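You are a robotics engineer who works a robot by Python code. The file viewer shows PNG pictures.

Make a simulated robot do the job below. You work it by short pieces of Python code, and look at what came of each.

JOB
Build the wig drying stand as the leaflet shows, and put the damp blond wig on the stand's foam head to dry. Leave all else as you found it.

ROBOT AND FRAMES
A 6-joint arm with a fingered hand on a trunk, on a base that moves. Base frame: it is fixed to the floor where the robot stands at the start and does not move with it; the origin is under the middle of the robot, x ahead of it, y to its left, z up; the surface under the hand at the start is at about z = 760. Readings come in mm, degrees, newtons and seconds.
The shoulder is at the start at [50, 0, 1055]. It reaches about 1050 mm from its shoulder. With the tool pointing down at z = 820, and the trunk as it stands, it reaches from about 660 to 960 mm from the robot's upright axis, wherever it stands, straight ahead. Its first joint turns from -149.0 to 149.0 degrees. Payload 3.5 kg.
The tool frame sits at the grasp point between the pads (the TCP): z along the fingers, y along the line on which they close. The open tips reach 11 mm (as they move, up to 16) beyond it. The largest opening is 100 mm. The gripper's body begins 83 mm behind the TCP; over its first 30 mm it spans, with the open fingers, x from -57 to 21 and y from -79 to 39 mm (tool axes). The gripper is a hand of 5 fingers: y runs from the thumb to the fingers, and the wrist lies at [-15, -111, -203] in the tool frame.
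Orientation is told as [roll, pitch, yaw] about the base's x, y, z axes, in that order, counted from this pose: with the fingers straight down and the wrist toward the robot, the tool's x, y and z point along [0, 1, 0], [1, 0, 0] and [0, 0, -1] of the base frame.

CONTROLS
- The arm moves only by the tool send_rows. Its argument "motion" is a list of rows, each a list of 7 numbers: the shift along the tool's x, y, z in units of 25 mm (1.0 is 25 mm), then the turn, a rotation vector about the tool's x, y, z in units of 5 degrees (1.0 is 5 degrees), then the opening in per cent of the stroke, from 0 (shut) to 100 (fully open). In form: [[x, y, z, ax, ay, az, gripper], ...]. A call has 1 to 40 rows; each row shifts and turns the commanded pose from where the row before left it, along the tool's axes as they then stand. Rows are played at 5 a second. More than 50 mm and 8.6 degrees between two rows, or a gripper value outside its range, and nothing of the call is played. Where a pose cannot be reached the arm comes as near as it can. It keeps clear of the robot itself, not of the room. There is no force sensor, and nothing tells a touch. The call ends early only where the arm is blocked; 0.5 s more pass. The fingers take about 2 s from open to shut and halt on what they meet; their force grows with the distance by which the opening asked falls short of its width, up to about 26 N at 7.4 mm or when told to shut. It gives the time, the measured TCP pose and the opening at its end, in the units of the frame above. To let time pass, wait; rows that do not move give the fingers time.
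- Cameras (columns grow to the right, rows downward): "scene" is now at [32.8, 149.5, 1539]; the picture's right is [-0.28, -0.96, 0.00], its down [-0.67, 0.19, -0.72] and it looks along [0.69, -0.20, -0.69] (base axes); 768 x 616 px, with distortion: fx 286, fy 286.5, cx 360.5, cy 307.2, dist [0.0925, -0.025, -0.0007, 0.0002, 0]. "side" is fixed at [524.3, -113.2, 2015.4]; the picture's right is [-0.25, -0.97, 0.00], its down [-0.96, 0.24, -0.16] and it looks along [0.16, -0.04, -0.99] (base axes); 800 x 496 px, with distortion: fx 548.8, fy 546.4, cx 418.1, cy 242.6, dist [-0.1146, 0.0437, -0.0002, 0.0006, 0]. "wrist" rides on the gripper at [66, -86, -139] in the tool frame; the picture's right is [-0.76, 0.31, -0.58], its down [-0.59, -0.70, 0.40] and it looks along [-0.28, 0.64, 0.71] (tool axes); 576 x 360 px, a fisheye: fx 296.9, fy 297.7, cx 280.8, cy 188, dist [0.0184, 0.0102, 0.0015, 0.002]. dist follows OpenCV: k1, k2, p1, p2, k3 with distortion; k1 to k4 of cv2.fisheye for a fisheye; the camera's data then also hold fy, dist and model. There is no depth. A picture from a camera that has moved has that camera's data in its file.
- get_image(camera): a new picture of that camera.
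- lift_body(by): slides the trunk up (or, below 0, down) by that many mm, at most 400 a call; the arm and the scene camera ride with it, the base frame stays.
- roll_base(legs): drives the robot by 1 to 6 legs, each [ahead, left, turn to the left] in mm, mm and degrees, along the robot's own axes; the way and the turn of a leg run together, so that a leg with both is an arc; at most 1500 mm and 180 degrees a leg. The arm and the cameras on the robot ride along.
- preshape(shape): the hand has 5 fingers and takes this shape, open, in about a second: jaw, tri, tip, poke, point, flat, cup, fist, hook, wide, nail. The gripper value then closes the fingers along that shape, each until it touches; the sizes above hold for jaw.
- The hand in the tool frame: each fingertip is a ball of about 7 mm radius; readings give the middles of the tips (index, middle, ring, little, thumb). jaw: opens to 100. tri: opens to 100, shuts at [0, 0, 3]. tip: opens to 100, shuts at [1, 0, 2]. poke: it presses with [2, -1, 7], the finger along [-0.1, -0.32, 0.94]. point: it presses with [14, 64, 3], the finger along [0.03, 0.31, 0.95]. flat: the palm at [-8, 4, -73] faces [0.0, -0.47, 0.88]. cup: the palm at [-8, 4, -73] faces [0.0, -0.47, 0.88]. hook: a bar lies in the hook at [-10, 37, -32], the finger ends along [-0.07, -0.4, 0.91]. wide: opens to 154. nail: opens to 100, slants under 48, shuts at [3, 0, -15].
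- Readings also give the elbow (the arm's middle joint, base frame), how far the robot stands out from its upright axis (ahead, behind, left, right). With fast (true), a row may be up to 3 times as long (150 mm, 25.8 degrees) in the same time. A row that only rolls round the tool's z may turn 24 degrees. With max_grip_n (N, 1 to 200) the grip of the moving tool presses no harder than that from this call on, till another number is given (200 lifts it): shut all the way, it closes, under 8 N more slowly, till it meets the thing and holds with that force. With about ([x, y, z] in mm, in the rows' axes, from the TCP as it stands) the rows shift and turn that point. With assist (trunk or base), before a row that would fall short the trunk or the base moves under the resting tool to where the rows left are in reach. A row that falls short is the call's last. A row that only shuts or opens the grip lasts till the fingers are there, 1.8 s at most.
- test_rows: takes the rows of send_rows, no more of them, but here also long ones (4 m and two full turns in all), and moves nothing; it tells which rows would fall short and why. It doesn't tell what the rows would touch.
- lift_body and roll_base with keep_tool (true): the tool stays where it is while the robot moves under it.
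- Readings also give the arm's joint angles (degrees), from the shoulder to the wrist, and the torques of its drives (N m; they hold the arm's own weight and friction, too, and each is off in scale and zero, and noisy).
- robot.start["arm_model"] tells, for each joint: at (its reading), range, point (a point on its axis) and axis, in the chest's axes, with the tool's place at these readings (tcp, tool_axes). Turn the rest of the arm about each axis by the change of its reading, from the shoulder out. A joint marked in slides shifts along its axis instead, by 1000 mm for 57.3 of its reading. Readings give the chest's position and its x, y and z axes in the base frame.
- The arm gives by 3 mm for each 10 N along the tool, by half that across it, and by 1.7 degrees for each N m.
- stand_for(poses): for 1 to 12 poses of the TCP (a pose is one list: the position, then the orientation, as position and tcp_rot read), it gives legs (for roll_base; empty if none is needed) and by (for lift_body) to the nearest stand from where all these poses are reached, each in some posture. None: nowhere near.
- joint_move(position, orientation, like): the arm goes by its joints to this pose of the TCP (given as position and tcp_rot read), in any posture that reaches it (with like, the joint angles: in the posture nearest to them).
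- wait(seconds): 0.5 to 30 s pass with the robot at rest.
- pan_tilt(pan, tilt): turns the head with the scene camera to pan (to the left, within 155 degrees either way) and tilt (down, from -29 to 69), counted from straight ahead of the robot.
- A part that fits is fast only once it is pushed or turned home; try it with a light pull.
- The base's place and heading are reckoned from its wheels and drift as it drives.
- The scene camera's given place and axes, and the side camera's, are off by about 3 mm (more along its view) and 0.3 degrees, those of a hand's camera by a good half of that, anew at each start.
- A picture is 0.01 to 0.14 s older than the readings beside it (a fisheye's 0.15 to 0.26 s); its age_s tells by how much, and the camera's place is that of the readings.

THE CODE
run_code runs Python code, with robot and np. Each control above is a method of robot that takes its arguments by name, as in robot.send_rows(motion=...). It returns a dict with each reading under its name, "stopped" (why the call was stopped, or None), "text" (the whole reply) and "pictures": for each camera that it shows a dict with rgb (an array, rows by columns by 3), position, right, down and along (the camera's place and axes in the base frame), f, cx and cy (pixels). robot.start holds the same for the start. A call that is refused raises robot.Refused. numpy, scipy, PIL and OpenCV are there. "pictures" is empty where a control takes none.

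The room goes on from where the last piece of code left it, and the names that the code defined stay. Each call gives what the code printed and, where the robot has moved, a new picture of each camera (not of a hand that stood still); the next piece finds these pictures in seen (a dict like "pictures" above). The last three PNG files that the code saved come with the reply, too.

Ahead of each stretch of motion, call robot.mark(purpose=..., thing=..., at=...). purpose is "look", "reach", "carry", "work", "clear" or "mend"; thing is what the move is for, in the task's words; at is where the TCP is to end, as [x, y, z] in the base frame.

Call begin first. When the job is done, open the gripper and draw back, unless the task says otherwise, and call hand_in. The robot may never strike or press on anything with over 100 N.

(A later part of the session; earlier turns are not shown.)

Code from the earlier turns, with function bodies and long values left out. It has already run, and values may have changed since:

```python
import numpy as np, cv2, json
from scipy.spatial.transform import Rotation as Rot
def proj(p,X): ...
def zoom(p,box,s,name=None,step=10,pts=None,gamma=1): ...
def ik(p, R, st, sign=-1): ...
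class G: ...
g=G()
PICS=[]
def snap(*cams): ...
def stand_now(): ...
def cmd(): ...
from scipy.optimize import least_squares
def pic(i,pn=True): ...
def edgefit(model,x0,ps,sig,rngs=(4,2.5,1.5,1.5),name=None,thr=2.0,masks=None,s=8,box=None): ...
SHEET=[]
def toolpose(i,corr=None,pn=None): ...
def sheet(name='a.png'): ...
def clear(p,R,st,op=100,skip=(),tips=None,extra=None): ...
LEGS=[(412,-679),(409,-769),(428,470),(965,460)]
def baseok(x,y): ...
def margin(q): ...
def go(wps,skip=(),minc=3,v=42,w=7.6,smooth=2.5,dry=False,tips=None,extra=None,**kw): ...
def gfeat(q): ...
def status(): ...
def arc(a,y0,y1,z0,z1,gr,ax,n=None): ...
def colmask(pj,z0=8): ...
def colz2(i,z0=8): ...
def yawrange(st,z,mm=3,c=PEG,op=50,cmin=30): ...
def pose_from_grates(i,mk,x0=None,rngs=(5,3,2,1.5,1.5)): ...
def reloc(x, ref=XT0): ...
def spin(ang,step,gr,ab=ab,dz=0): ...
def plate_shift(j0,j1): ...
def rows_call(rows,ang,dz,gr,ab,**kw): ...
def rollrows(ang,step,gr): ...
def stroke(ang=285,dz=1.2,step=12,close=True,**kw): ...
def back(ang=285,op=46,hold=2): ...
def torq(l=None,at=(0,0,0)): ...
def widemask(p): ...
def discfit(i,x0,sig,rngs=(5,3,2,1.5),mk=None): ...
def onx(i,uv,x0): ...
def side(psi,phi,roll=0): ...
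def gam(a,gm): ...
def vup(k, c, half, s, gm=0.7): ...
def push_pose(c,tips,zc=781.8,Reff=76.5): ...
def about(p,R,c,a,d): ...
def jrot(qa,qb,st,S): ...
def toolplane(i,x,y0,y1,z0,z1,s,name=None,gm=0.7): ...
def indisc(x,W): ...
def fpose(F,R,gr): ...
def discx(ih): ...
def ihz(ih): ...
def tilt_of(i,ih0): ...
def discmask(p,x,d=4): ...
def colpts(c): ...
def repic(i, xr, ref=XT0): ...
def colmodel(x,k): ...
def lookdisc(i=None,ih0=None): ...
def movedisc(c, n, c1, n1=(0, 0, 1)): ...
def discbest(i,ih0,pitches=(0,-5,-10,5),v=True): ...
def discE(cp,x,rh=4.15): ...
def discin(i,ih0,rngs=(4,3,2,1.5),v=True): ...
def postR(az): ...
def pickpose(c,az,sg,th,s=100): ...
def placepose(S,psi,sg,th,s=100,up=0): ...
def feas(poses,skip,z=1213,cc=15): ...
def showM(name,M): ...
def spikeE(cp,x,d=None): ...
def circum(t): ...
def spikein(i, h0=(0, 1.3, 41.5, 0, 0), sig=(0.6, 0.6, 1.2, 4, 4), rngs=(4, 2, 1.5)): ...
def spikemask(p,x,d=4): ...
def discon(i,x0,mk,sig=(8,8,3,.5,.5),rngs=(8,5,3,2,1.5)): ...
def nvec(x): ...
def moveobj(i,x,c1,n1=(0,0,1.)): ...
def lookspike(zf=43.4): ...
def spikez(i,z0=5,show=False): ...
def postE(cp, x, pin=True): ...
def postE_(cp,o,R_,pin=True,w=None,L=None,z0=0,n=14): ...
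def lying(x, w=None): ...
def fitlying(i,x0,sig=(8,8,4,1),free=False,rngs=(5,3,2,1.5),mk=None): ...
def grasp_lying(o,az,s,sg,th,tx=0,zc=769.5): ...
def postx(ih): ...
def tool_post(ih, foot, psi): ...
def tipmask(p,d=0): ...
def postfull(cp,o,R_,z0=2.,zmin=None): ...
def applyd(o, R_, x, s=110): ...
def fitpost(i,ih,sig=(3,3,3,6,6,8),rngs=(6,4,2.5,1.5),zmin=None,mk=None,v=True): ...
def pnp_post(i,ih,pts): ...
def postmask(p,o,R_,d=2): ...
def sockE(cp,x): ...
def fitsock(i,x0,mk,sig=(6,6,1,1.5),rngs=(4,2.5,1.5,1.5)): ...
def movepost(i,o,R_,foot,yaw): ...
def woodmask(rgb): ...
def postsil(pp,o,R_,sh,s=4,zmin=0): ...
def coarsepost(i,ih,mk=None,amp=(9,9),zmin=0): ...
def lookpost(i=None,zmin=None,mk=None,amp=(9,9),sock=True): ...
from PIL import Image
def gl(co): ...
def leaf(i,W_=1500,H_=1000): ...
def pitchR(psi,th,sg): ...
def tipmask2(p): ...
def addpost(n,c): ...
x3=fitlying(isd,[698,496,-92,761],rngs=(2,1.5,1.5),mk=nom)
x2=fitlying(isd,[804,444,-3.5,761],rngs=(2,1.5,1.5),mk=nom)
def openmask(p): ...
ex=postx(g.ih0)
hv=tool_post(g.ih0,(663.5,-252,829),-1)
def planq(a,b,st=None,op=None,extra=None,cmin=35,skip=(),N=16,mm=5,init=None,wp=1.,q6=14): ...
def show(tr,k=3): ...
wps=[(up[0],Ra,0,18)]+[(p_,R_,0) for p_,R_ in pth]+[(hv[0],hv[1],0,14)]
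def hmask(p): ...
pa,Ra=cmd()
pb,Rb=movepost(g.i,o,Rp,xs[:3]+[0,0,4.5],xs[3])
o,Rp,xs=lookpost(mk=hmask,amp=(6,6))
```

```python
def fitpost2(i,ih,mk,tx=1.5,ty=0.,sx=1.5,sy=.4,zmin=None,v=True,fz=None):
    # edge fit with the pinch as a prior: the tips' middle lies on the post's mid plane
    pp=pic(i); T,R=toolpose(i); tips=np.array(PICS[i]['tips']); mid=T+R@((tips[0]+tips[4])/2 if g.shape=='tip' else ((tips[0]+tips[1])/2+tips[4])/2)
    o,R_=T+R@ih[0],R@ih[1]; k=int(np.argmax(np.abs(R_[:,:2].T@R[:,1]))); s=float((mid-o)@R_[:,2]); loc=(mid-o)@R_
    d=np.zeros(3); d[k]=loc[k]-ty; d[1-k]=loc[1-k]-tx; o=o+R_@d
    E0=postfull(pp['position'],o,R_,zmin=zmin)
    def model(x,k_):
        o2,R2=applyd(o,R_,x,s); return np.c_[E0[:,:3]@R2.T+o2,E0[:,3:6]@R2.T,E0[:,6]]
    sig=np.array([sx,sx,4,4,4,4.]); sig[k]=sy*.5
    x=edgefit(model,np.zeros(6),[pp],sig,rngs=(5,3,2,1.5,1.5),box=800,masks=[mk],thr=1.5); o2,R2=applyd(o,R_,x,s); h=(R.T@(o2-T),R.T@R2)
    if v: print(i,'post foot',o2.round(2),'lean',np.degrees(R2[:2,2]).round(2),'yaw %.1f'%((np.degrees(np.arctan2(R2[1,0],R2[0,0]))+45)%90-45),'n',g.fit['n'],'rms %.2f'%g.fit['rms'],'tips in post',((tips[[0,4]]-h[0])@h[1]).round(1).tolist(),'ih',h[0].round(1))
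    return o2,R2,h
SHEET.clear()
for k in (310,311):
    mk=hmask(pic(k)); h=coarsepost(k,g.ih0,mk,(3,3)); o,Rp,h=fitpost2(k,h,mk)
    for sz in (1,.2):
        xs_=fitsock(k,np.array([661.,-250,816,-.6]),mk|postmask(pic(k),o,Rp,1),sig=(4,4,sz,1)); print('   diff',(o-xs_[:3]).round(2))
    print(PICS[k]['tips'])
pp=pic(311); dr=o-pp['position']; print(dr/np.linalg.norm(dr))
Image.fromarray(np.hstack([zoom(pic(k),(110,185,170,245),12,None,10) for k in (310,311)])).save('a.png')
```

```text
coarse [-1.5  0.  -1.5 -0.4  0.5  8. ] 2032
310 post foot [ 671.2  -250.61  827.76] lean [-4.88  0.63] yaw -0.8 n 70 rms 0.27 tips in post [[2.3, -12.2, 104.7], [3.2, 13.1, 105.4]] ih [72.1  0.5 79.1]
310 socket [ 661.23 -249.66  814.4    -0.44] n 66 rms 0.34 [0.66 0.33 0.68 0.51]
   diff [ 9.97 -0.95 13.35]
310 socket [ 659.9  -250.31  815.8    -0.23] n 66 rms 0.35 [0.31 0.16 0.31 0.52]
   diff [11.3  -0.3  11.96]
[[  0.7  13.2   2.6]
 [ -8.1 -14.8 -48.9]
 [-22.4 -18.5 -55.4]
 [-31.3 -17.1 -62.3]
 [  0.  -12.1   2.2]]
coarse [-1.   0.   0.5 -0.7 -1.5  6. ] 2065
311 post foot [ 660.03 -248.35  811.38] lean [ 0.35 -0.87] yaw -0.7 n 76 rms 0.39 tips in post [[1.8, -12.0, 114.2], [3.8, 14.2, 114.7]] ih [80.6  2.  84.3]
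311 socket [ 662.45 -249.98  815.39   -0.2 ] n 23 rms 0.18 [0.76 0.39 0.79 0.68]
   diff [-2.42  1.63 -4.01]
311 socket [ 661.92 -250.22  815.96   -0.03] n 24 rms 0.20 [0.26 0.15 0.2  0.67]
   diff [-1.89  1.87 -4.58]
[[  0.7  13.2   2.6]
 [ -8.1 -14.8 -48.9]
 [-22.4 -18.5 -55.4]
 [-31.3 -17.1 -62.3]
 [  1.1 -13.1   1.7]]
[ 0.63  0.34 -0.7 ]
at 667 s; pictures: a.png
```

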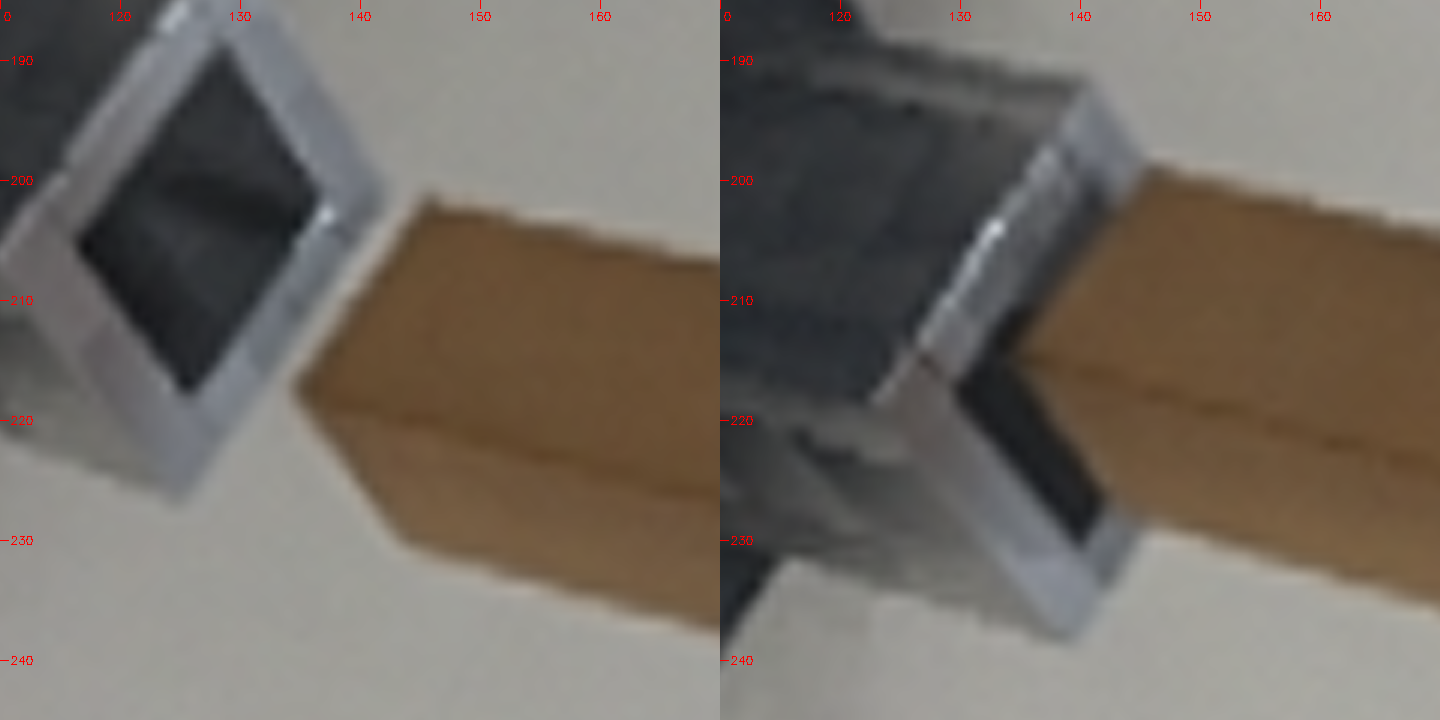

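```python
def fitpost2(i,ih,mk,tx=2.,ty=0.3,sx=1.2,sy=.3,zmin=None,v=True):
    pp=pic(i); T,R=toolpose(i); tips=np.array(PICS[i]['tips']); mid=T+R@((tips[0]+tips[4])/2 if g.shape=='tip' else ((tips[0]+tips[1])/2+tips[4])/2); cp=np.array(pp['position'])
    o,R_=T+R@ih[0],R@ih[1]; E0=postfull(cp,o,R_,zmin=zmin); k=int(np.argmax(np.abs(R_[:,:2].T@R[:,1]))); s=float((mid-o)@R_[:,2]); loc=(mid-o)@R_
    r1=(o+R_[:,2]*s-cp); r1=R_.T@r1/np.linalg.norm(r1); dk=loc[k]-ty; sg=np.sign(r1[k])
    def pose(x):
        # x0: along the sight line (pinch prior), x1: across it, x2: along the post
        e=np.cross(r1,[0,0,1.]); e/=np.linalg.norm(e); d=r1*(x[0]+dk/r1[k])+e*x[1]+np.array([0,0,x[2]]); return applyd(o,R_,np.r_[d,x[3:]],s)
    # keep the foot's image where the free fit had it
    u0=proj(pp,np.array([o,o+R_[:,2]*s]))
    def f0(y): o2,R2=pose(np.r_[0,y,0]); return np.r_[(proj(pp,np.array([o2,o2+R2[:,2]*s]))-u0).ravel()*[1,1,.3,.3],y*.02]
    y=least_squares(f0,np.zeros(4)).x
    def model(x,k_):
        o2,R2=pose(x); return np.c_[E0[:,:3]@R2.T+o2,E0[:,3:6]@R2.T,E0[:,6]]
    x=edgefit(model,np.r_[0,y,0],[pp],(sy/abs(r1[k]),2,3,3,3,3),rngs=(1.5,1.5,1.5),box=800,masks=[mk],thr=1.5); o2,R2=pose(x); h=(R.T@(o2-T),R.T@R2)
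    if v: print(i,'post foot',o2.round(2),'lean',np.degrees(R2[:2,2]).round(2),'yaw %.1f'%((np.degrees(np.arctan2(R2[1,0],R2[0,0]))+45)%90-45),'n',g.fit['n'],'rms %.2f'%g.fit['rms'],'tips in post',((tips[[0,4]]-h[0])@h[1]).round(1).tolist(),'ih',h[0].round(1))
    return o2,R2,h
SHEET.clear()
for k in (310,311):
    mk=hmask(pic(k)); h=coarsepost(k,g.ih0,mk,(3,3)); o,Rp,h=fitpost(k,h,rngs=(2,1.5,1.5),sig=(.8,.8,.8,2,2,4),mk=mk); SHEET.clear()
    o,Rp,h=fitpost2(k,h,mk)
    for sz in (1,.2):
        xs_=fitsock(k,np.array([661.,-250,816,-.6]),mk|postmask(pic(k),o,Rp,1),sig=(4,4,sz,1)); print('   diff',(o-xs_[:3]).round(2))
sheet('b.png')
```

```text
coarse [-1.5  0.  -1.5 -0.4  0.5  8. ] 2032
310 post foot [ 671.93 -250.29  827.  ] lean [-4.28  0.97] yaw -1.3 n 72 rms 0.27 d [ 0.2 -0.7  1.1  0.6 -0.9 -8.5] sd [0.71 0.29 0.99 0.3  0.66 0.6 ] tips in post [[4.2, -11.2, 105.6], [4.9, 14.1, 106.0]]
310 post foot [ 670.73 -250.84  828.18] lean [-4.68  0.75] yaw -0.5 n 71 rms 0.26 tips in post [[2.2, -12.2, 104.3], [3.2, 13.1, 104.9]] ih [72.1  0.2 78.5]
310 socket [ 661.2  -249.67  814.44   -0.49] n 64 rms 0.35 [0.66 0.33 0.68 0.52]
   diff [ 9.53 -1.16 13.74]
310 socket [ 659.9  -250.31  815.81   -0.31] n 64 rms 0.35 [0.3  0.16 0.3  0.53]
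   diff [10.83 -0.53 12.37]
coarse [-1.   0.   0.5 -0.7 -1.5  6. ] 2065
311 post foot [ 659.74 -248.7   820.75] lean [ 1.82 -0.06] yaw -1.9 n 70 rms 0.32 d [-0.3 -1.2 -0.4  0.6 -0.7 -7.5] sd [0.74 0.32 0.73 0.29 0.58 0.59] tips in post [[4.3, -10.6, 104.9], [5.8, 15.7, 105.0]]
311 post foot [ 660.19 -248.44  820.35] lean [ 1.02 -0.53] yaw -1.9 n 70 rms 0.32 tips in post [[3.4, -11.2, 105.3], [4.8, 15.0, 105.6]] ih [74.2  2.  78.1]
311 socket [ 662.54 -249.9   815.45   -0.21] n 42 rms 0.20 [0.69 0.35 0.77 0.56]
   diff [-2.36  1.46  4.9 ]
311 socket [ 662.09 -250.13  815.96   -0.08] n 42 rms 0.21 [0.2  0.12 0.2  0.54]
   diff [-1.9   1.69  4.39]
at 667 s; pictures: b.png
```

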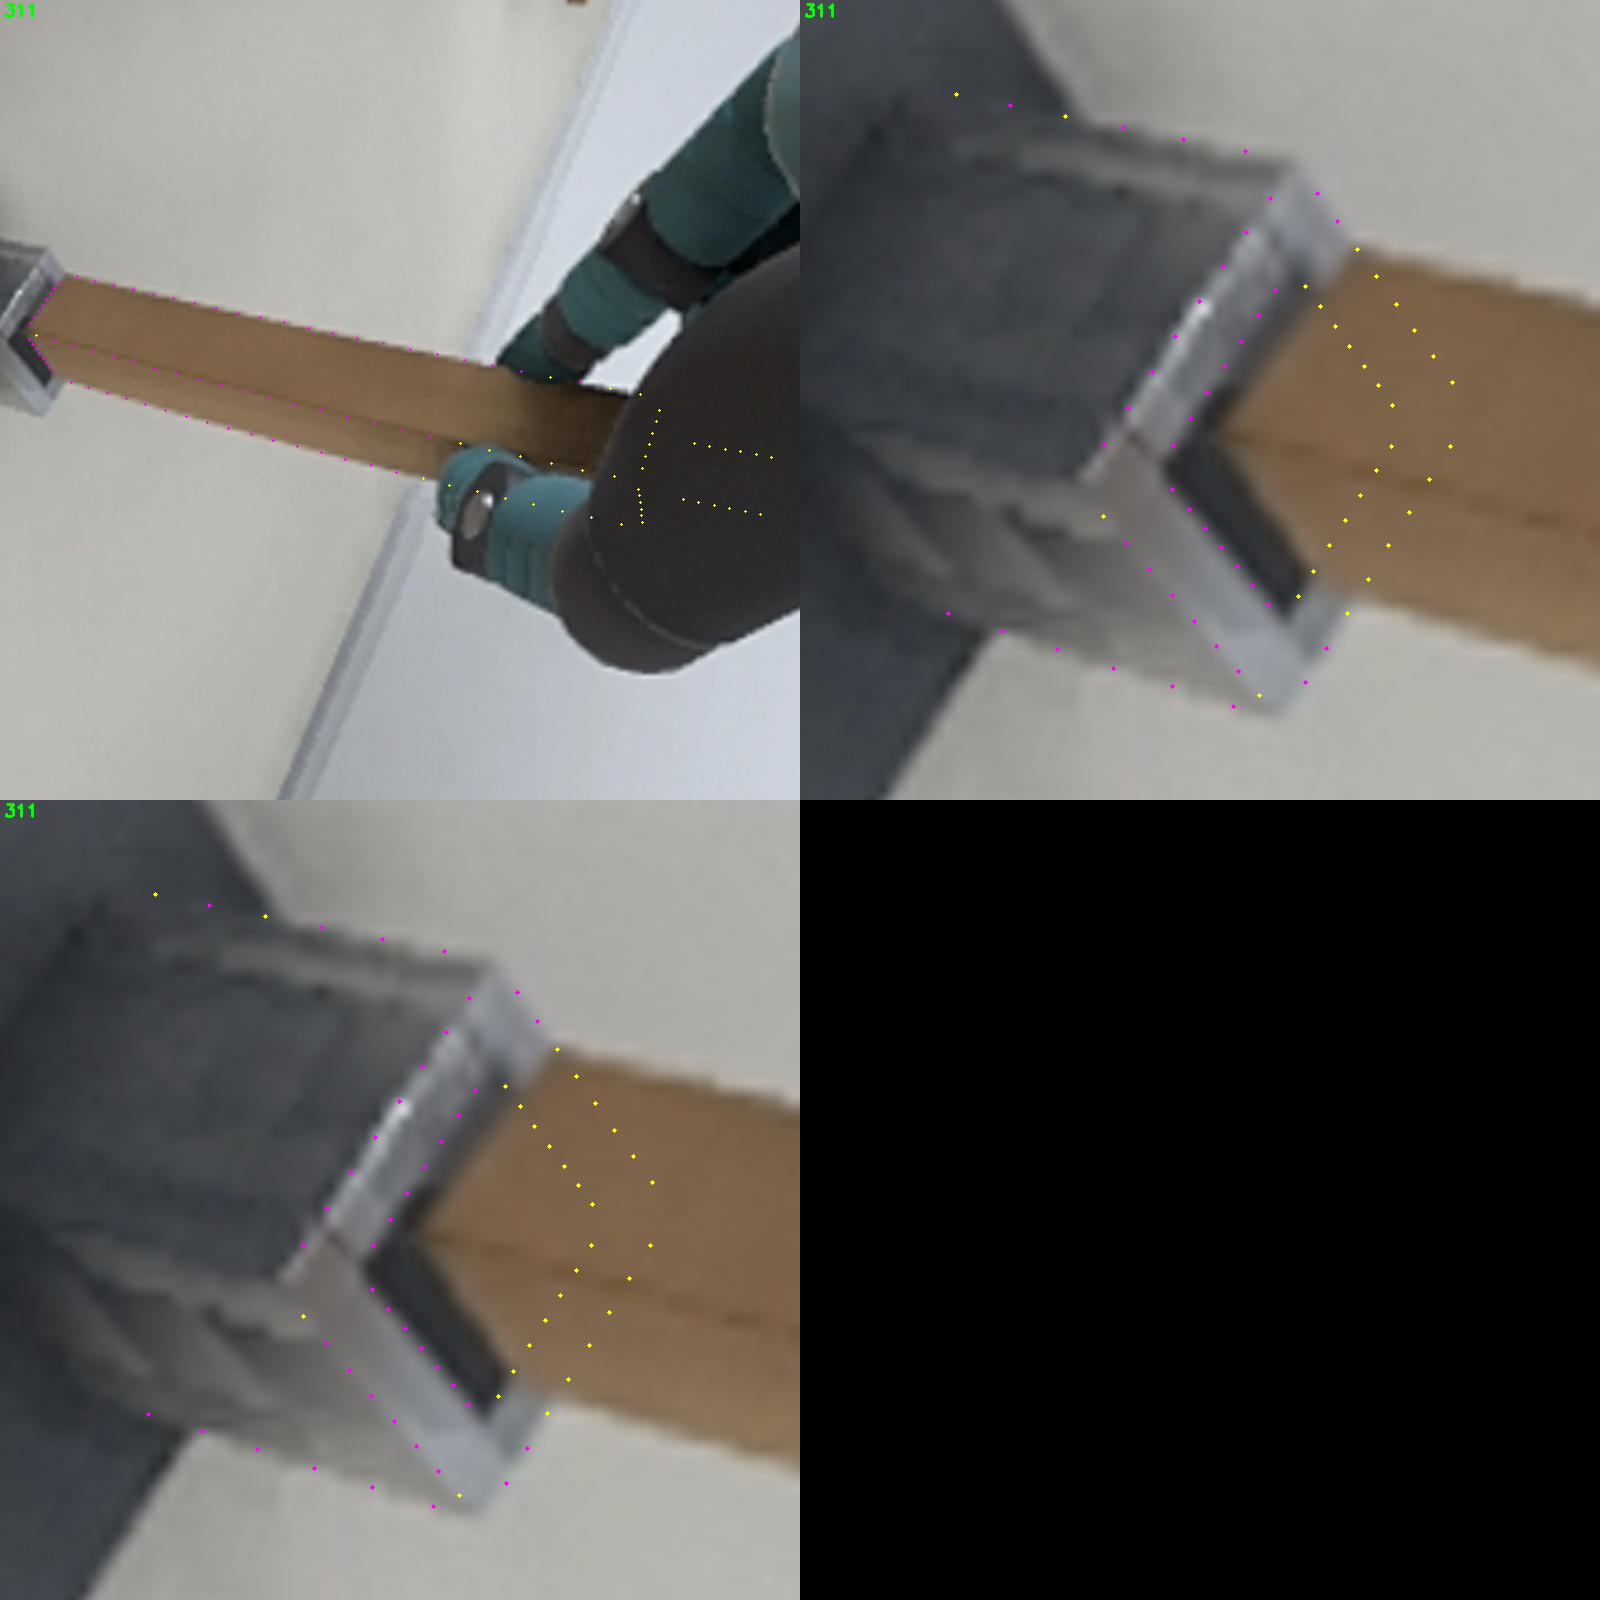

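```python
def rayin(i,o,Rp,xs,t0=4.5,t1=2.,dn=4,**kw):
    dr=xs[:3]-np.array(pic(i)['position']); dr/=np.linalg.norm(dr)
    pb,Rb=movepost(i,o,Rp,xs[:3],xs[3]); gr=g.grip
    return go([(pb-dr*t0,Rb,gr,2.5),(pb+dr*t1,Rb,gr,2),(pb+dr*t1*.6-[0,0,dn],Rb,gr,2)],skip=('sockets',),smooth=0,**kw)
g.ih0=h; g.xs=np.array([662.6,-249.9,815.4,-.3]); g.hold=2
rayin(311,o,Rp,g.xs)
def look2(zmin=None,amp=(4.5,4.5),mkf=None,sock=True):
    i=snap('wrist')['wrist']; SHEET.clear(); pp=pic(i); mk=(mkf or hmask)(pp); h=coarsepost(i,g.ih0,mk,amp,zmin or 0)
    o,Rp,h=fitpost(i,h,rngs=(2,1.5,1.5),sig=(.8,.8,.8,2,2,4),mk=mk,zmin=zmin); SHEET.clear(); o,Rp,h=fitpost2(i,h,mk,zmin=zmin); xs=g.xs
    if sock: xs=fitsock(i,g.xs,mk|postmask(pp,o,Rp,1),rngs=(4,2.5,1.5,1.5),sig=(3,3,1,1))
    sheet('b.png'); print('foot - socket',(o-xs[:3]).round(2)); g.i=i; g.ihp=h; return o,Rp,xs
o,Rp,xs=look2()
```

```text
rows 9 margin 22.3 jump 1 qmin [  22.   76.    0.    5.   59.  -63. -150.] qmax [  22.   76.    0.    6.   59.  -63. -148.] {'spk2': 65}
t 668.4 at [ 660.3 -250.6  918.2] err [1.  1.8 1.2] rerr [ 0.18 -0.02 -0.01] w 10.4 F [ 0.6 -0.  -1. ] t6 -0.01
pics {'wrist': 312}
coarse [-2.5  0.  -5.  -0.7  1.2  5. ] 2055
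312 post foot [ 664.27 -249.61  811.12] lean [1.34 0.64] yaw -0.2 n 71 rms 0.31 d [ 0.7 -0.5  5.5  1.5 -2.5 -4.9] sd [0.86 0.42 1.19 0.43 0.84 0.57] tips in post [[4.8, -11.0, 104.9], [6.3, 15.2, 104.8]]
312 post foot [ 664.22 -249.68  811.43] lean [-0.05 -0.12] yaw 0.1 n 71 rms 0.33 tips in post [[2.1, -12.5, 104.5], [3.8, 13.7, 104.8]] ih [74.2  0.6 76.9]
312 socket [ 662.45 -250.43  814.14   -0.92] n 32 rms 0.30 [0.79 0.44 0.85 0.66]
foot - socket [ 1.77  0.75 -2.7 ]
at 668 s; pictures: scene, wrist, side, b.png
```

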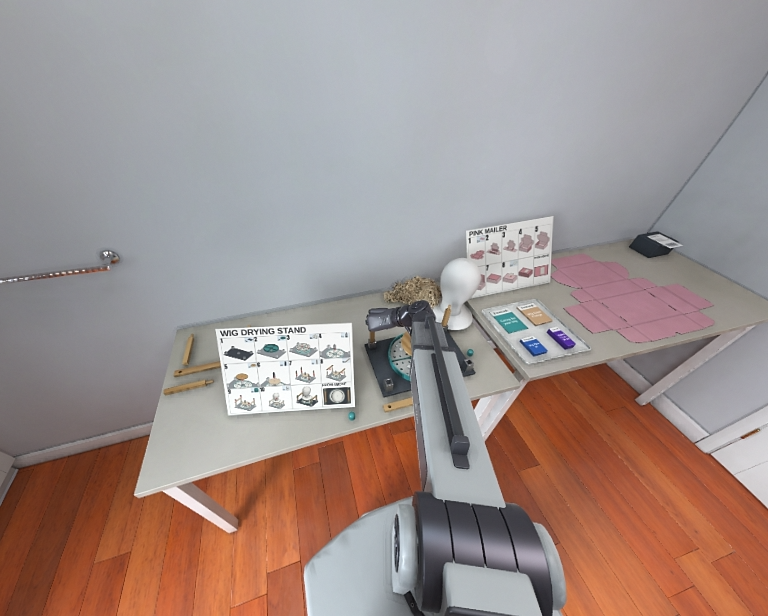

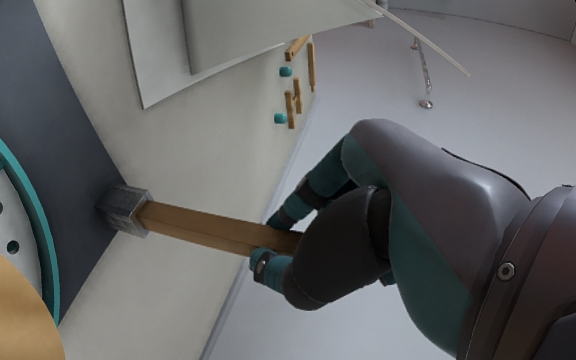

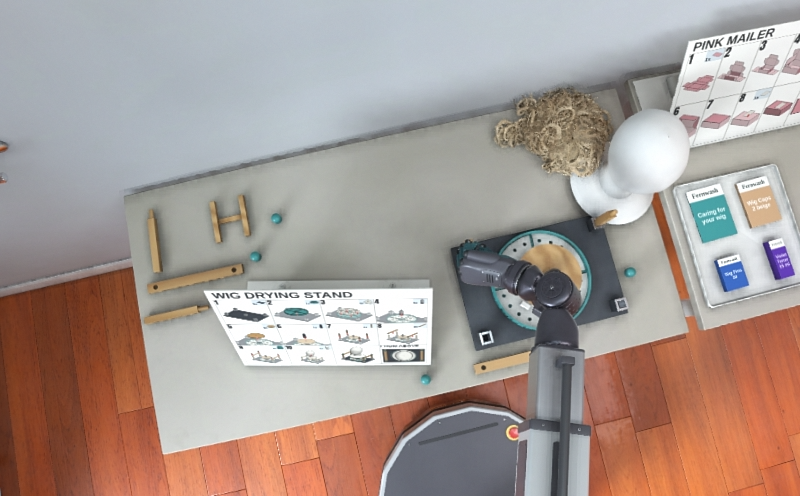

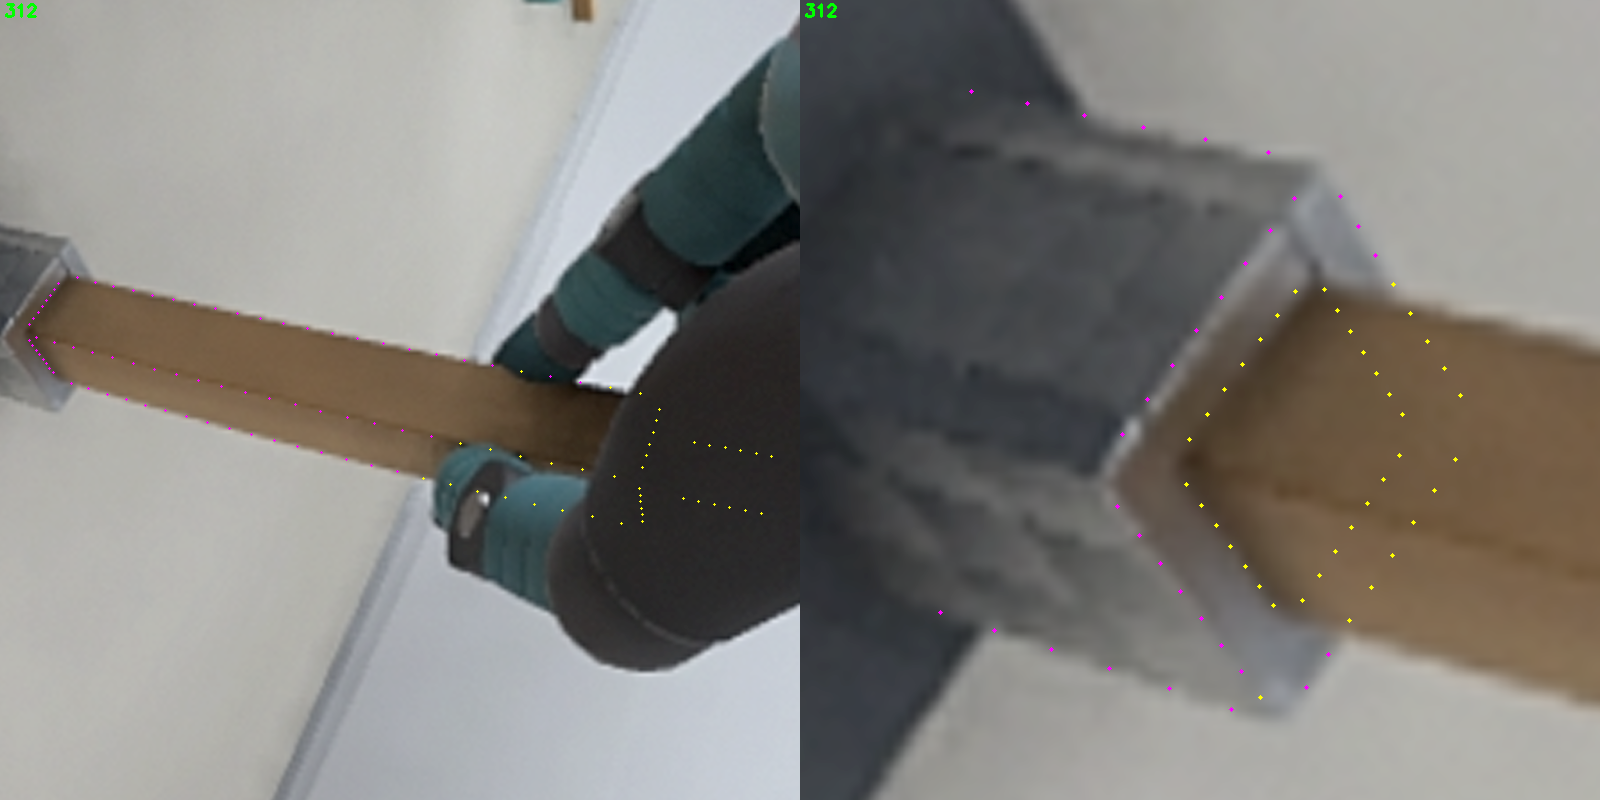

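```python
Image.fromarray(np.hstack([zoom(pic(k),(115,185,165,245),14,None,10,gamma=.8) for k in (311,312)])).save('a.png'); print(PICS[312].get('age_s'),g.last['fingertips'])
i=snap('wrist')['wrist']; zoom(pic(i),(115,185,165,245),14,'b.png',10,gamma=.8);
```

```text
0.181 [[0.7, 13.2, 2.6], [-8.1, -14.8, -48.9], [-22.4, -18.5, -55.4], [-31.3, -17.1, -62.3], [1.1, -13.1, 1.7]]
pics {'wrist': 313}
at 668 s; pictures: a.png, b.png
```

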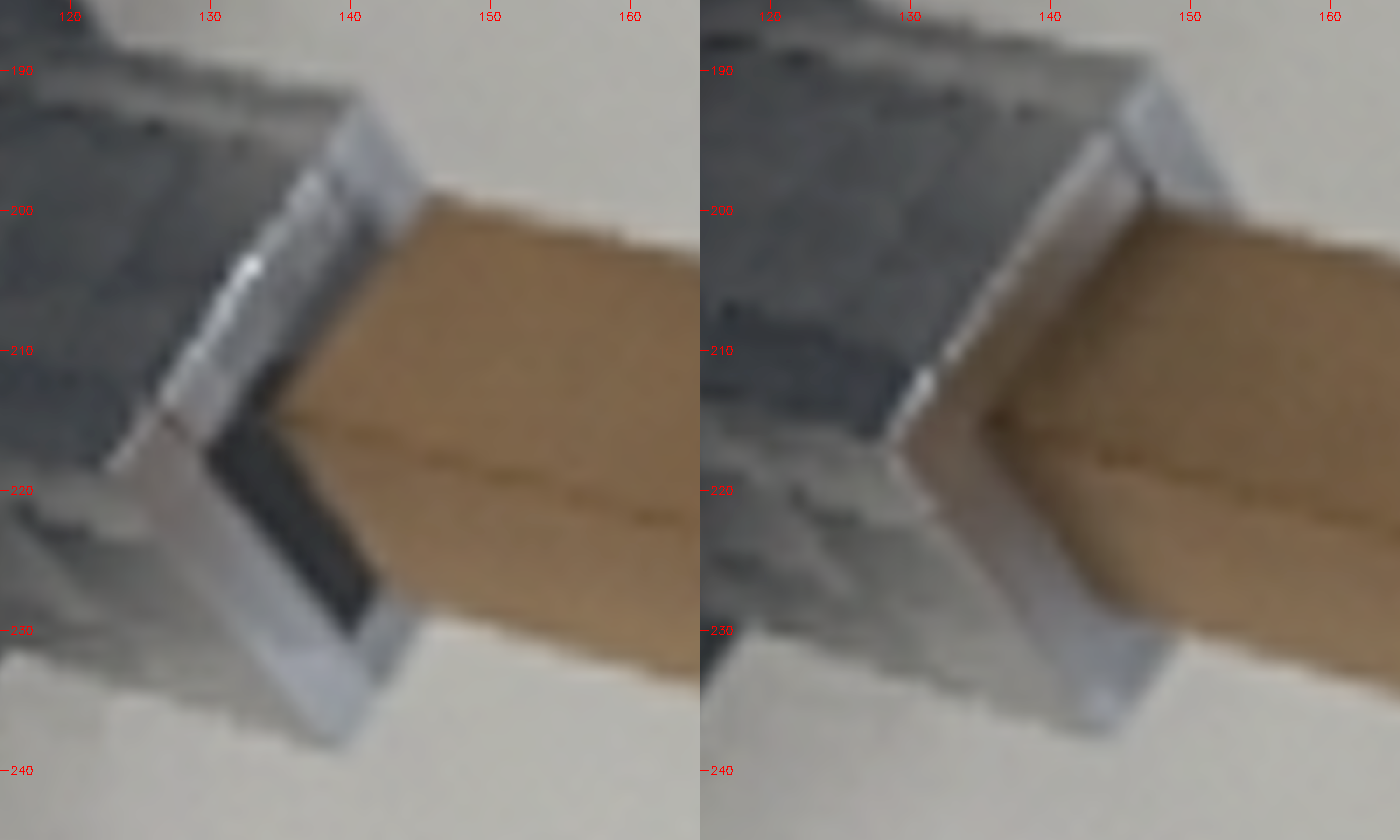

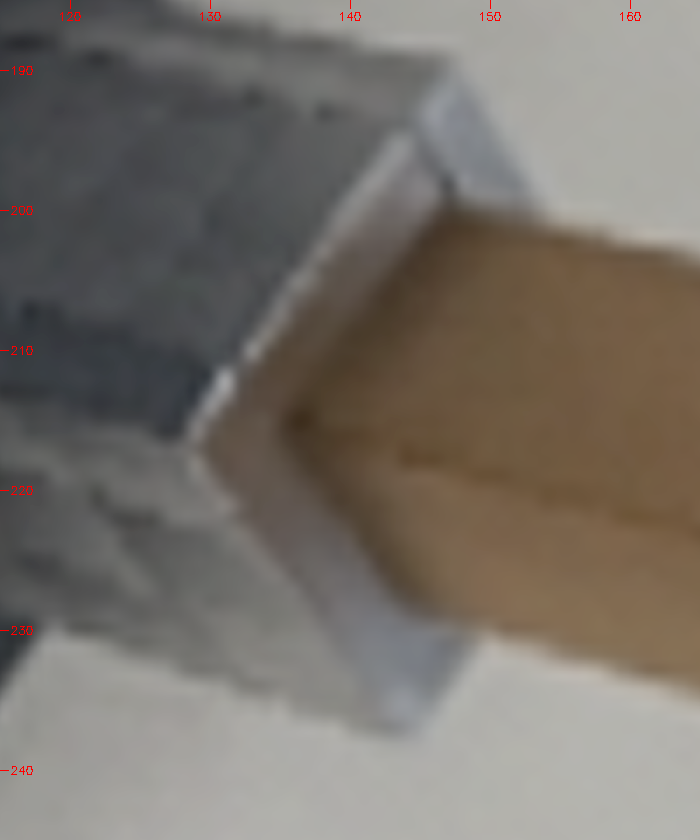

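```python
pa,Ra=cmd(); g.hold=1
go([(pa+[-0.5,-0.3,-10],Ra,0,4),(pa+[-0.5,-0.3,-34],Ra,0,8),(pa+[-0.5,-0.3,-41],Ra,0,3.5)],skip=('sockets',),smooth=0)
i=snap('wrist')['wrist']; print(g.last['fingertips']); zoom(pic(i),(120,150,340,310),5,'a.png',10,gamma=.8);
```

```text
rows 9 margin 18.5 jump 1 qmin [  22.   72.    0.    6.   60.  -63. -154.] qmax [  22.   75.    0.    6.   61.  -61. -150.] {'column': 39, 'spk2': 52}
t 670.3 at [ 658.5 -251.5  879.1] err [-0.2  1.2  3.1] rerr [ 0.17 -0.22 -0.01] w 10.8 F [-0.6 -0.2  8.5] t6 0.09
pics {'wrist': 314}
[[0.7, 13.2, 2.6], [-8.1, -14.8, -48.9], [-22.4, -18.5, -55.4], [-31.3, -17.1, -62.3], [-0.7, -11.6, 2.0]]
at 670 s; pictures: scene, wrist, side, a.png
```

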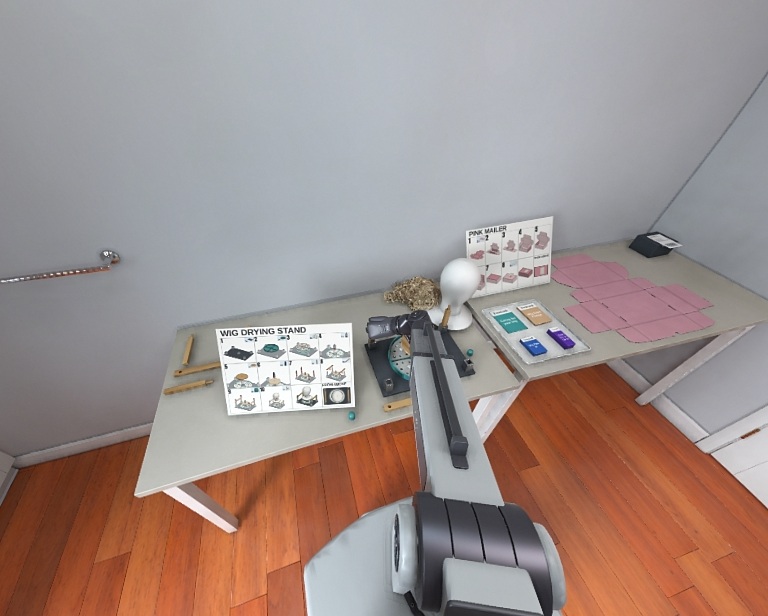

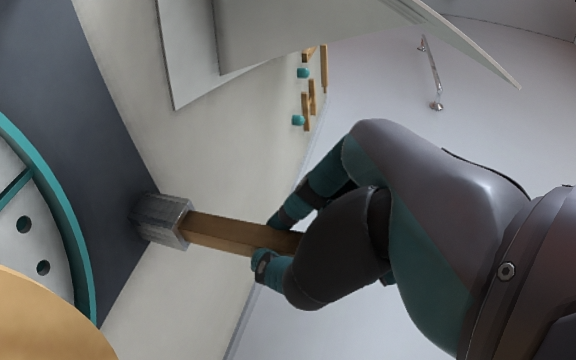

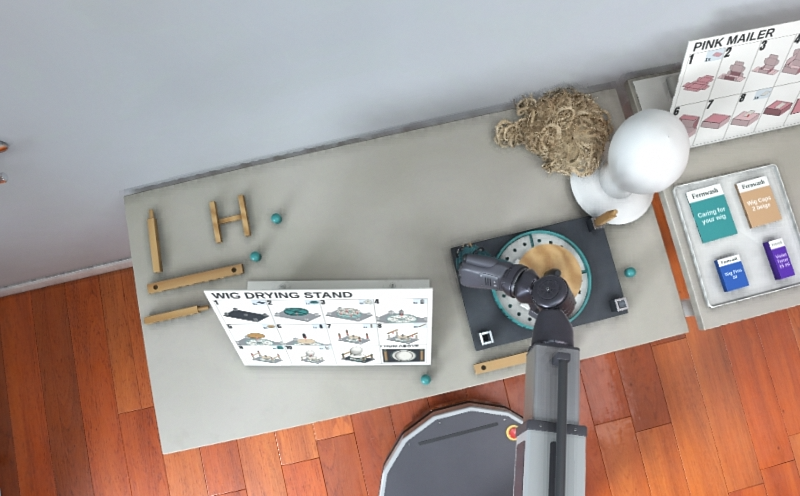

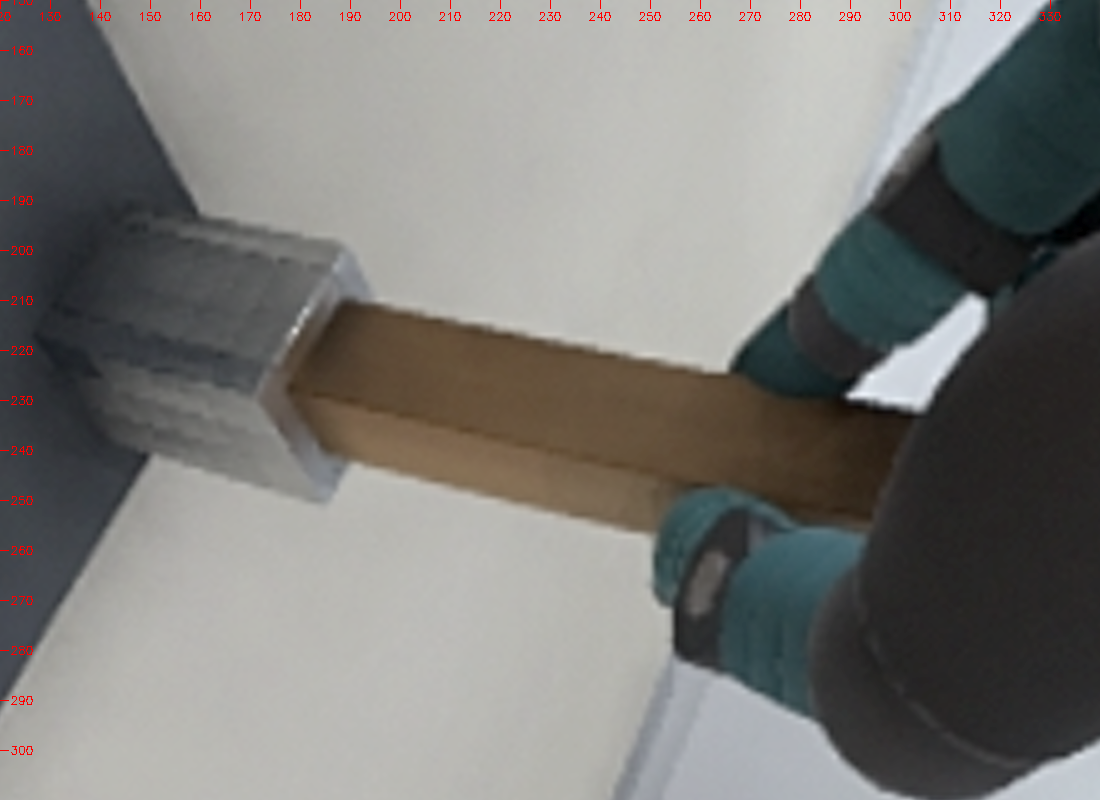

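```python
addpost('BL',(662.5,-250.5))
xs=[-250,-200,-150,-100,-49,0,50,100,150]; ys=list(range(-551,500,50))
SK=('table','wig','rail2','rest')
_sh=g.shape; g.shape='tri'
FLc,FRc=(473,-248.5),(467.5,-558.5)
for nm,x_ in (('P3',x3),('P2',x2)):
    for sg in (-1,1):
        for th in (0,12):
            gp=grasp_lying(x_,x_[2],95,sg,th); showM('%s sg%d th%d'%(nm,sg,th),feas([gp,(gp[0]+[0,0,45],gp[1])],SK))
for nm,S_ in (('FL',FLc),('FR',FRc)):
    for psi in (-1,-91,89):
        for sg in (-1,1):
            for th in (0,12):
                pl=placepose(S_,psi,sg,th,95); showM('%s psi%d sg%d th%d'%(nm,psi,sg,th),feas([pl,(pl[0]+[0,0,55],pl[1])],SK+('sockets',)))
g.shape=_sh
```

```text
P3 sg-1 th0            -250:- | -200:199..499 | -150:99..499 | -100:-1..499 | -49:-51..499 | 0:-101..499 | 50:-151..499 | 100:-201..249 | 150:-251..149
P3 sg-1 th12           -250:- | -200:199..499 | -150:49..499 | -100:-51..499 | -49:-101..499 | 0:-151..499 | 50:-201..499 | 100:-251..199 | 150:-301..99
P3 sg1 th0             -250:- | -200:- | -150:- | -100:- | -49:- | 0:- | 50:149..199 | 100:49..249 | 150:-1..249
P3 sg1 th12            -250:- | -200:- | -150:- | -100:- | -49:- | 0:- | 50:99..149 | 100:99..149 | 150:149..199
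P2 sg-1 th0            -250:- | -200:- | -150:- | -100:- | -49:- | 0:- | 50:- | 100:299..349 | 150:-
P2 sg1 th0             -250:- | -200:- | -150:- | -100:- | -49:- | 0:- | 50:- | 100:- | 150:249..249
FL psi-1 sg-1 th0      -250:-551..199 | -200:-501..199 | -150:-151..249 | -100:-51..299 | -49:-1..299 | 0:-1..299 | 50:49..299 | 100:49..149 | 150:-
FL psi-1 sg-1 th12     -250:-551..-1 | -200:-551..99 | -150:-101..199 | -100:-51..249 | -49:-1..299 | 0:49..349 | 50:49..349 | 100:99..299 | 150:99..99
FL psi-1 sg1 th0       -250:-551..399 | -200:-551..399 | -150:-551..449 | -100:-551..499 | -49:-551..499 | 0:-551..499 | 50:-551..499 | 100:249..349 | 150:249..249
FL psi-1 sg1 th12      -250:-551..399 | -200:-551..449 | -150:-551..499 | -100:-551..499 | -49:-551..499 | 0:-551..499 | 50:-551..499 | 100:299..349 | 150:-
FL psi-91 sg-1 th12    -250:-501..399 | -200:-551..449 | -150:-551..449 | -100:-551..399 | -49:-551..299 | 0:-551..499 | 50:-551..499 | 100:-501..-451 | 150:-
FL psi89 sg1 th12      -250:-551..-1 | -200:-551..49 | -150:-551..99 | -100:-551..149 | -49:-201..149 | 0:-151..199 | 50:-101..99 | 100:-51..-51 | 150:-
FR psi-1 sg-1 th0      -250:-551..-101 | -200:-551..-101 | -150:-451..-51 | -100:-351..-51 | -49:-301..-1 | 0:-301..-1 | 50:-251..-51 | 100:-251..-201 | 150:-
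FR psi-1 sg-1 th12     -250:-551..-301 | -200:-501..-201 | -150:-401..-101 | -100:-351..-51 | -49:-301..-1 | 0:-251..49 | 50:-251..49 | 100:-201..-51 | 150:-201..-201
FR psi-1 sg1 th0       -250:-551..99 | -200:-551..99 | -150:-301..149 | -100:-51..199 | -49:-101..199 | 0:-101..199 | 50:-51..249 | 100:-51..249 | 150:-51..249
FR psi-1 sg1 th12      -250:-551..99 | -200:-551..149 | -150:-51..149 | -100:-101..199 | -49:-101..199 | 0:-51..249 | 50:-51..249 | 100:-1..249 | 150:-1..249
FR psi-91 sg-1 th0     -250:-551..99 | -200:-551..149 | -150:-551..99 | -100:-551..-1 | -49:-551..-51 | 0:299..299 | 50:199..299 | 100:149..349 | 150:49..249
FR psi-91 sg-1 th12    -250:-551..99 | -200:-551..149 | -150:-551..149 | -100:-551..49 | -49:-101..299 | 0:199..299 | 50:99..299 | 100:49..349 | 150:49..249
FR psi89 sg1 th0       -250:-551..-351 | -200:-551..-301 | -150:-551..-251 | -100:-551..-201 | -49:-551..-151 | 0:-501..-251 | 50:-451..-301 | 100:-401..-401 | 150:-
FR psi89 sg1 th12      -250:-551..-301 | -200:-551..-251 | -150:-551..-201 | -100:-551..-151 | -49:-501..-151 | 0:-451..-151 | 50:-401..-201 | 100:- | 150:-
at 670 s; pictures: none, as the robot has not moved
```

```python
g.shape='tri'; st=stand_now(); print(st, g.last['trunk travel left (down, up)'])
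x3c=x3+[-6,1,0,0]
for S_ in (st,[st[0],st[1],st[2],st[3]-60],[0,-110,st[2],st[3]],[20,-100,st[2],st[3]]):
  for th in (10,15):
    gp=grasp_lying(x3c,x3c[2],98,-1,th); pl=placepose(FRc,-1,-1,th,98)
    print(np.round(S_),th,[(round(margin(ik(*P_,S_)[0]),1),np.round(ik(*P_,S_)[0][[3,4,5,6]]).tolist(),{k:round(v) for k,v in clear(*P_,S_,30,('table',)).items() if v<40}) for P_ in (gp,pl,(pl[0]+[0,0,55],pl[1]))])
g.shape='tip'
```

```text
[np.float64(-49.973438383810276), np.float64(-152.46280997678292), np.float64(-0.18376865629780603), np.float64(1213.3)] [-709.0, 1.0]
[ -50. -152.   -0. 1213.] 10 [(np.float64(1.3), [19.0, -28.0, -42.0, 62.0], {'rail2': 34}), (np.float64(13.8), [9.0, 79.0, -95.0, 158.0], {}), (np.float64(9.3), [8.0, 79.0, -96.0, 163.0], {})]
[ -50. -152.   -0. 1213.] 15 [(np.float64(4.5), [18.0, -24.0, -37.0, 62.0], {'rail2': 33}), (np.float64(9.5), [9.0, 75.0, -93.0, 163.0], {}), (np.float64(5.0), [8.0, 76.0, -94.0, 167.0], {})]
[ -50. -152.   -0. 1153.] 10 [(np.float64(6.7), [18.0, -26.0, -45.0, 59.0], {'rail2': 34}), (np.float64(8.9), [8.0, 79.0, -96.0, 163.0], {}), (np.float64(4.1), [7.0, 80.0, -97.0, 168.0], {})]
[ -50. -152.   -0. 1153.] 15 [(np.float64(10.0), [17.0, -22.0, -41.0, 59.0], {'rail2': 33}), (np.float64(4.6), [8.0, 76.0, -95.0, 167.0], {}), (np.float64(-0.2), [7.0, 76.0, -96.0, 172.0], {})]
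[   0. -110.   -0. 1213.] 10 [(np.float64(22.1), [15.0, -29.0, -40.0, 63.0], {'rail2': 34}), (np.float64(14.3), [10.0, 76.0, -100.0, 158.0], {}), (np.float64(9.9), [9.0, 77.0, -101.0, 162.0], {})]
[   0. -110.   -0. 1213.] 15 [(np.float64(25.2), [15.0, -25.0, -36.0, 63.0], {'rail2': 33}), (np.float64(10.4), [10.0, 73.0, -99.0, 162.0], {}), (np.float64(6.0), [9.0, 73.0, -100.0, 166.0], {})]
[  20. -100.   -0. 1213.] 10 [(np.float64(28.9), [14.0, -29.0, -40.0, 64.0], {'rail2': 34}), (np.float64(12.9), [11.0, 75.0, -102.0, 157.0], {}), (np.float64(10.3), [9.0, 76.0, -103.0, 162.0], {})]
[  20. -100.   -0. 1213.] 15 [(np.float64(31.7), [14.0, -26.0, -35.0, 64.0], {'rail2': 33}), (np.float64(10.9), [10.0, 72.0, -101.0, 161.0], {}), (np.float64(6.5), [9.0, 72.0, -102.0, 165.0], {})]
at 670 s; pictures: none, as the robot has not moved
```

```python
g.shape='tri'
for S_,x_,C_,ths in ((st,x3c,FLc,(10,15,20)),([100,320,st[2],st[3]],x2,FRc,(0,4)),([110,300,st[2],st[3]],x2,FRc,(0,4))):
  for th in ths:
   for s_ in (90,105):
    gp=grasp_lying(x_,x_[2],s_,-1,th); pl=placepose(C_,-91,-1,th,s_)
    print(np.round(S_[:2]),th,s_,[(float(round(margin(ik(*P_,S_)[0]),1)),np.round(ik(*P_,S_)[0][[3,4,5,6]]).astype(int).tolist(),{k:round(v) for k,v in clear(*P_,S_,30,('table',)).items() if v<40}) for P_ in (gp,pl,(pl[0]+[0,0,55],pl[1]))])
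print(baseok(100,320),baseok(110,300),LEGS)
g.shape='tip'
```

```text
[ -50. -152.] 10 90 [(-0.4, [19, -28, -42, 63], {'rail2': 34}), (1.3, [0, -96, -69, 44], {'leaflet': 16, 'sockets': 34, 'capA': 16}), (-9.3, [-2, -94, -69, 38], {'leaflet': 32})]
[ -50. -152.] 10 105 [(2.8, [19, -28, -41, 62], {'rail2': 34}), (-1.7, [0, -96, -69, 42], {'leaflet': 19, 'capA': 30}), (-11.9, [-2, -93, -69, 36], {'leaflet': 38})]
[ -50. -152.] 15 90 [(2.8, [19, -25, -38, 63], {'rail2': 33}), (-2.6, [0, -93, -66, 44], {'leaflet': 18, 'sockets': 34, 'capA': 29}), (-12.8, [-2, -90, -66, 38], {'leaflet': 35})]
[ -50. -152.] 15 105 [(6.0, [18, -24, -37, 62], {'leaflet': 37, 'rail2': 33}), (-5.5, [-1, -92, -66, 42], {'leaflet': 22}), (-15.2, [-3, -89, -66, 36], {})]
[ -50. -152.] 20 90 [(5.6, [18, -21, -33, 62], {'leaflet': 37, 'rail2': 33}), (-6.4, [-1, -89, -62, 44], {'leaflet': 21, 'sockets': 34}), (-16.1, [-3, -86, -63, 37], {'leaflet': 38})]
[ -50. -152.] 20 105 [(8.8, [17, -20, -32, 61], {'leaflet': 22, 'rail2': 33}), (-9.2, [-2, -89, -62, 42], {'leaflet': 25}), (-18.4, [-3, -85, -63, 35], {})]
[100 320] 0 90 [(6.7, [18, 39, -74, -98], {'leaflet': 34}), (11.9, [17, 142, -31, 124], {'sockets': 34, 'column': 20}), (19.3, [16, 138, -28, 129], {})]
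[100 320] 0 105 [(1.9, [19, 39, -74, -98], {'leaflet': 34}), (14.1, [17, 141, -30, 125], {'column': 21}), (21.1, [15, 136, -28, 130], {})]
[100 320] 4 90 [(2.0, [19, 38, -77, -96], {'leaflet': 33}), (13.5, [17, 137, -28, 131], {'sockets': 34, 'column': 20}), (20.5, [15, 131, -25, 137], {})]
[100 320] 4 105 [(-2.8, [19, 38, -78, -95], {'wall': 33, 'leaflet': 33}), (15.6, [16, 136, -27, 132], {'column': 23}), (22.3, [15, 130, -25, 139], {})]
[110 300] 0 90 [(9.7, [17, 39, -73, -97], {'leaflet': 28}), (18.6, [16, 142, -32, 123], {'sockets': 34, 'column': 20}), (25.9, [15, 138, -29, 128], {})]
[110 300] 0 105 [(5.0, [18, 39, -73, -97], {'leaflet': 27}), (20.7, [15, 141, -31, 124], {'column': 21}), (27.3, [14, 137, -28, 130], {})]
[110 300] 4 90 [(5.0, [18, 38, -76, -95], {'leaflet': 27}), (20.2, [16, 137, -29, 130], {'sockets': 34, 'column': 20}), (27.4, [14, 132, -26, 136], {})]
[110 300] 4 105 [(0.2, [19, 38, -77, -94], {'wall': 33, 'leaflet': 27}), (22.3, [15, 136, -28, 132], {'column': 23}), (29.2, [14, 130, -25, 138], {})]
15.671595776545757 15.588408022221358 [(412, -679), (409, -769), (428, 470), (965, 460)]
at 670 s; pictures: none, as the robot has not moved
```

```python
g.shape='tri'
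for S_ in ([0,60],[20,150],[50,150],[50,230],[80,240],[90,280]):
  S_=S_+[st[2],st[3]]
  for th,s_ in ((12,105),):
    gp=grasp_lying(x3c,x3c[2],s_,-1,th); pl=placepose(FLc,-91,-1,th,s_)
    print(np.round(S_[:2]),th,s_,[(float(round(margin(ik(*P_,S_)[0]),1)),np.round(ik(*P_,S_)[0][[3,4,5,6]]).astype(int).tolist(),{k:round(v) for k,v in clear(*P_,S_,30,('table',)).items() if v<45}) for P_ in (gp,pl,(pl[0]+[0,0,55],pl[1]))])
g.shape='tip'
```

```text
[ 0 60] 12 105 [(29.7, [10, -18, -31, 46], {'rail2': 33}), (-15.9, [-3, -125, -43, 57], {'leaflet': 20, 'capA': 35}), (-26.9, [-5, -119, -40, 50], {'leaflet': 39})]
[ 20 150] 12 105 [(27.7, [7, -10, -28, 33], {'rail2': 33}), (-10.3, [-2, -143, -34, 68], {'leaflet': 20, 'capA': 35}), (-20.8, [-4, -136, -29, 61], {'leaflet': 39})]
[ 50 150] 12 105 [(26.5, [5, -12, -27, 36], {'rail2': 33}), (-16.7, [-3, -149, -34, 74], {'leaflet': 20, 'capA': 35}), (-27.7, [-5, -143, -29, 67], {'leaflet': 39})]
[ 50 230] 12 105 [(22.9, [4, 1, -25, 18], {'rail2': 33}), (-2.7, [0, -164, -27, 84], {'leaflet': 20, 'capA': 35}), (-12.7, [-2, -160, -22, 80], {'leaflet': 39})]
[ 80 240] 12 105 [(13.5, [2, 1, -23, 18], {'rail2': 33}), (-9.9, [-1, -174, -27, 92], {'leaflet': 20, 'capA': 35}), (-16.3, [-3, -172, -21, 91], {'leaflet': 39})]
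[ 90 280] 12 105 [(8.5, [1, 9, -23, 7], {'rail2': 33}), (-11.5, [0, 176, -25, 101], {'leaflet': 20, 'capA': 35}), (-10.3, [-2, 174, -20, 102], {'leaflet': 39})]
at 670 s; pictures: none, as the robot has not moved
```

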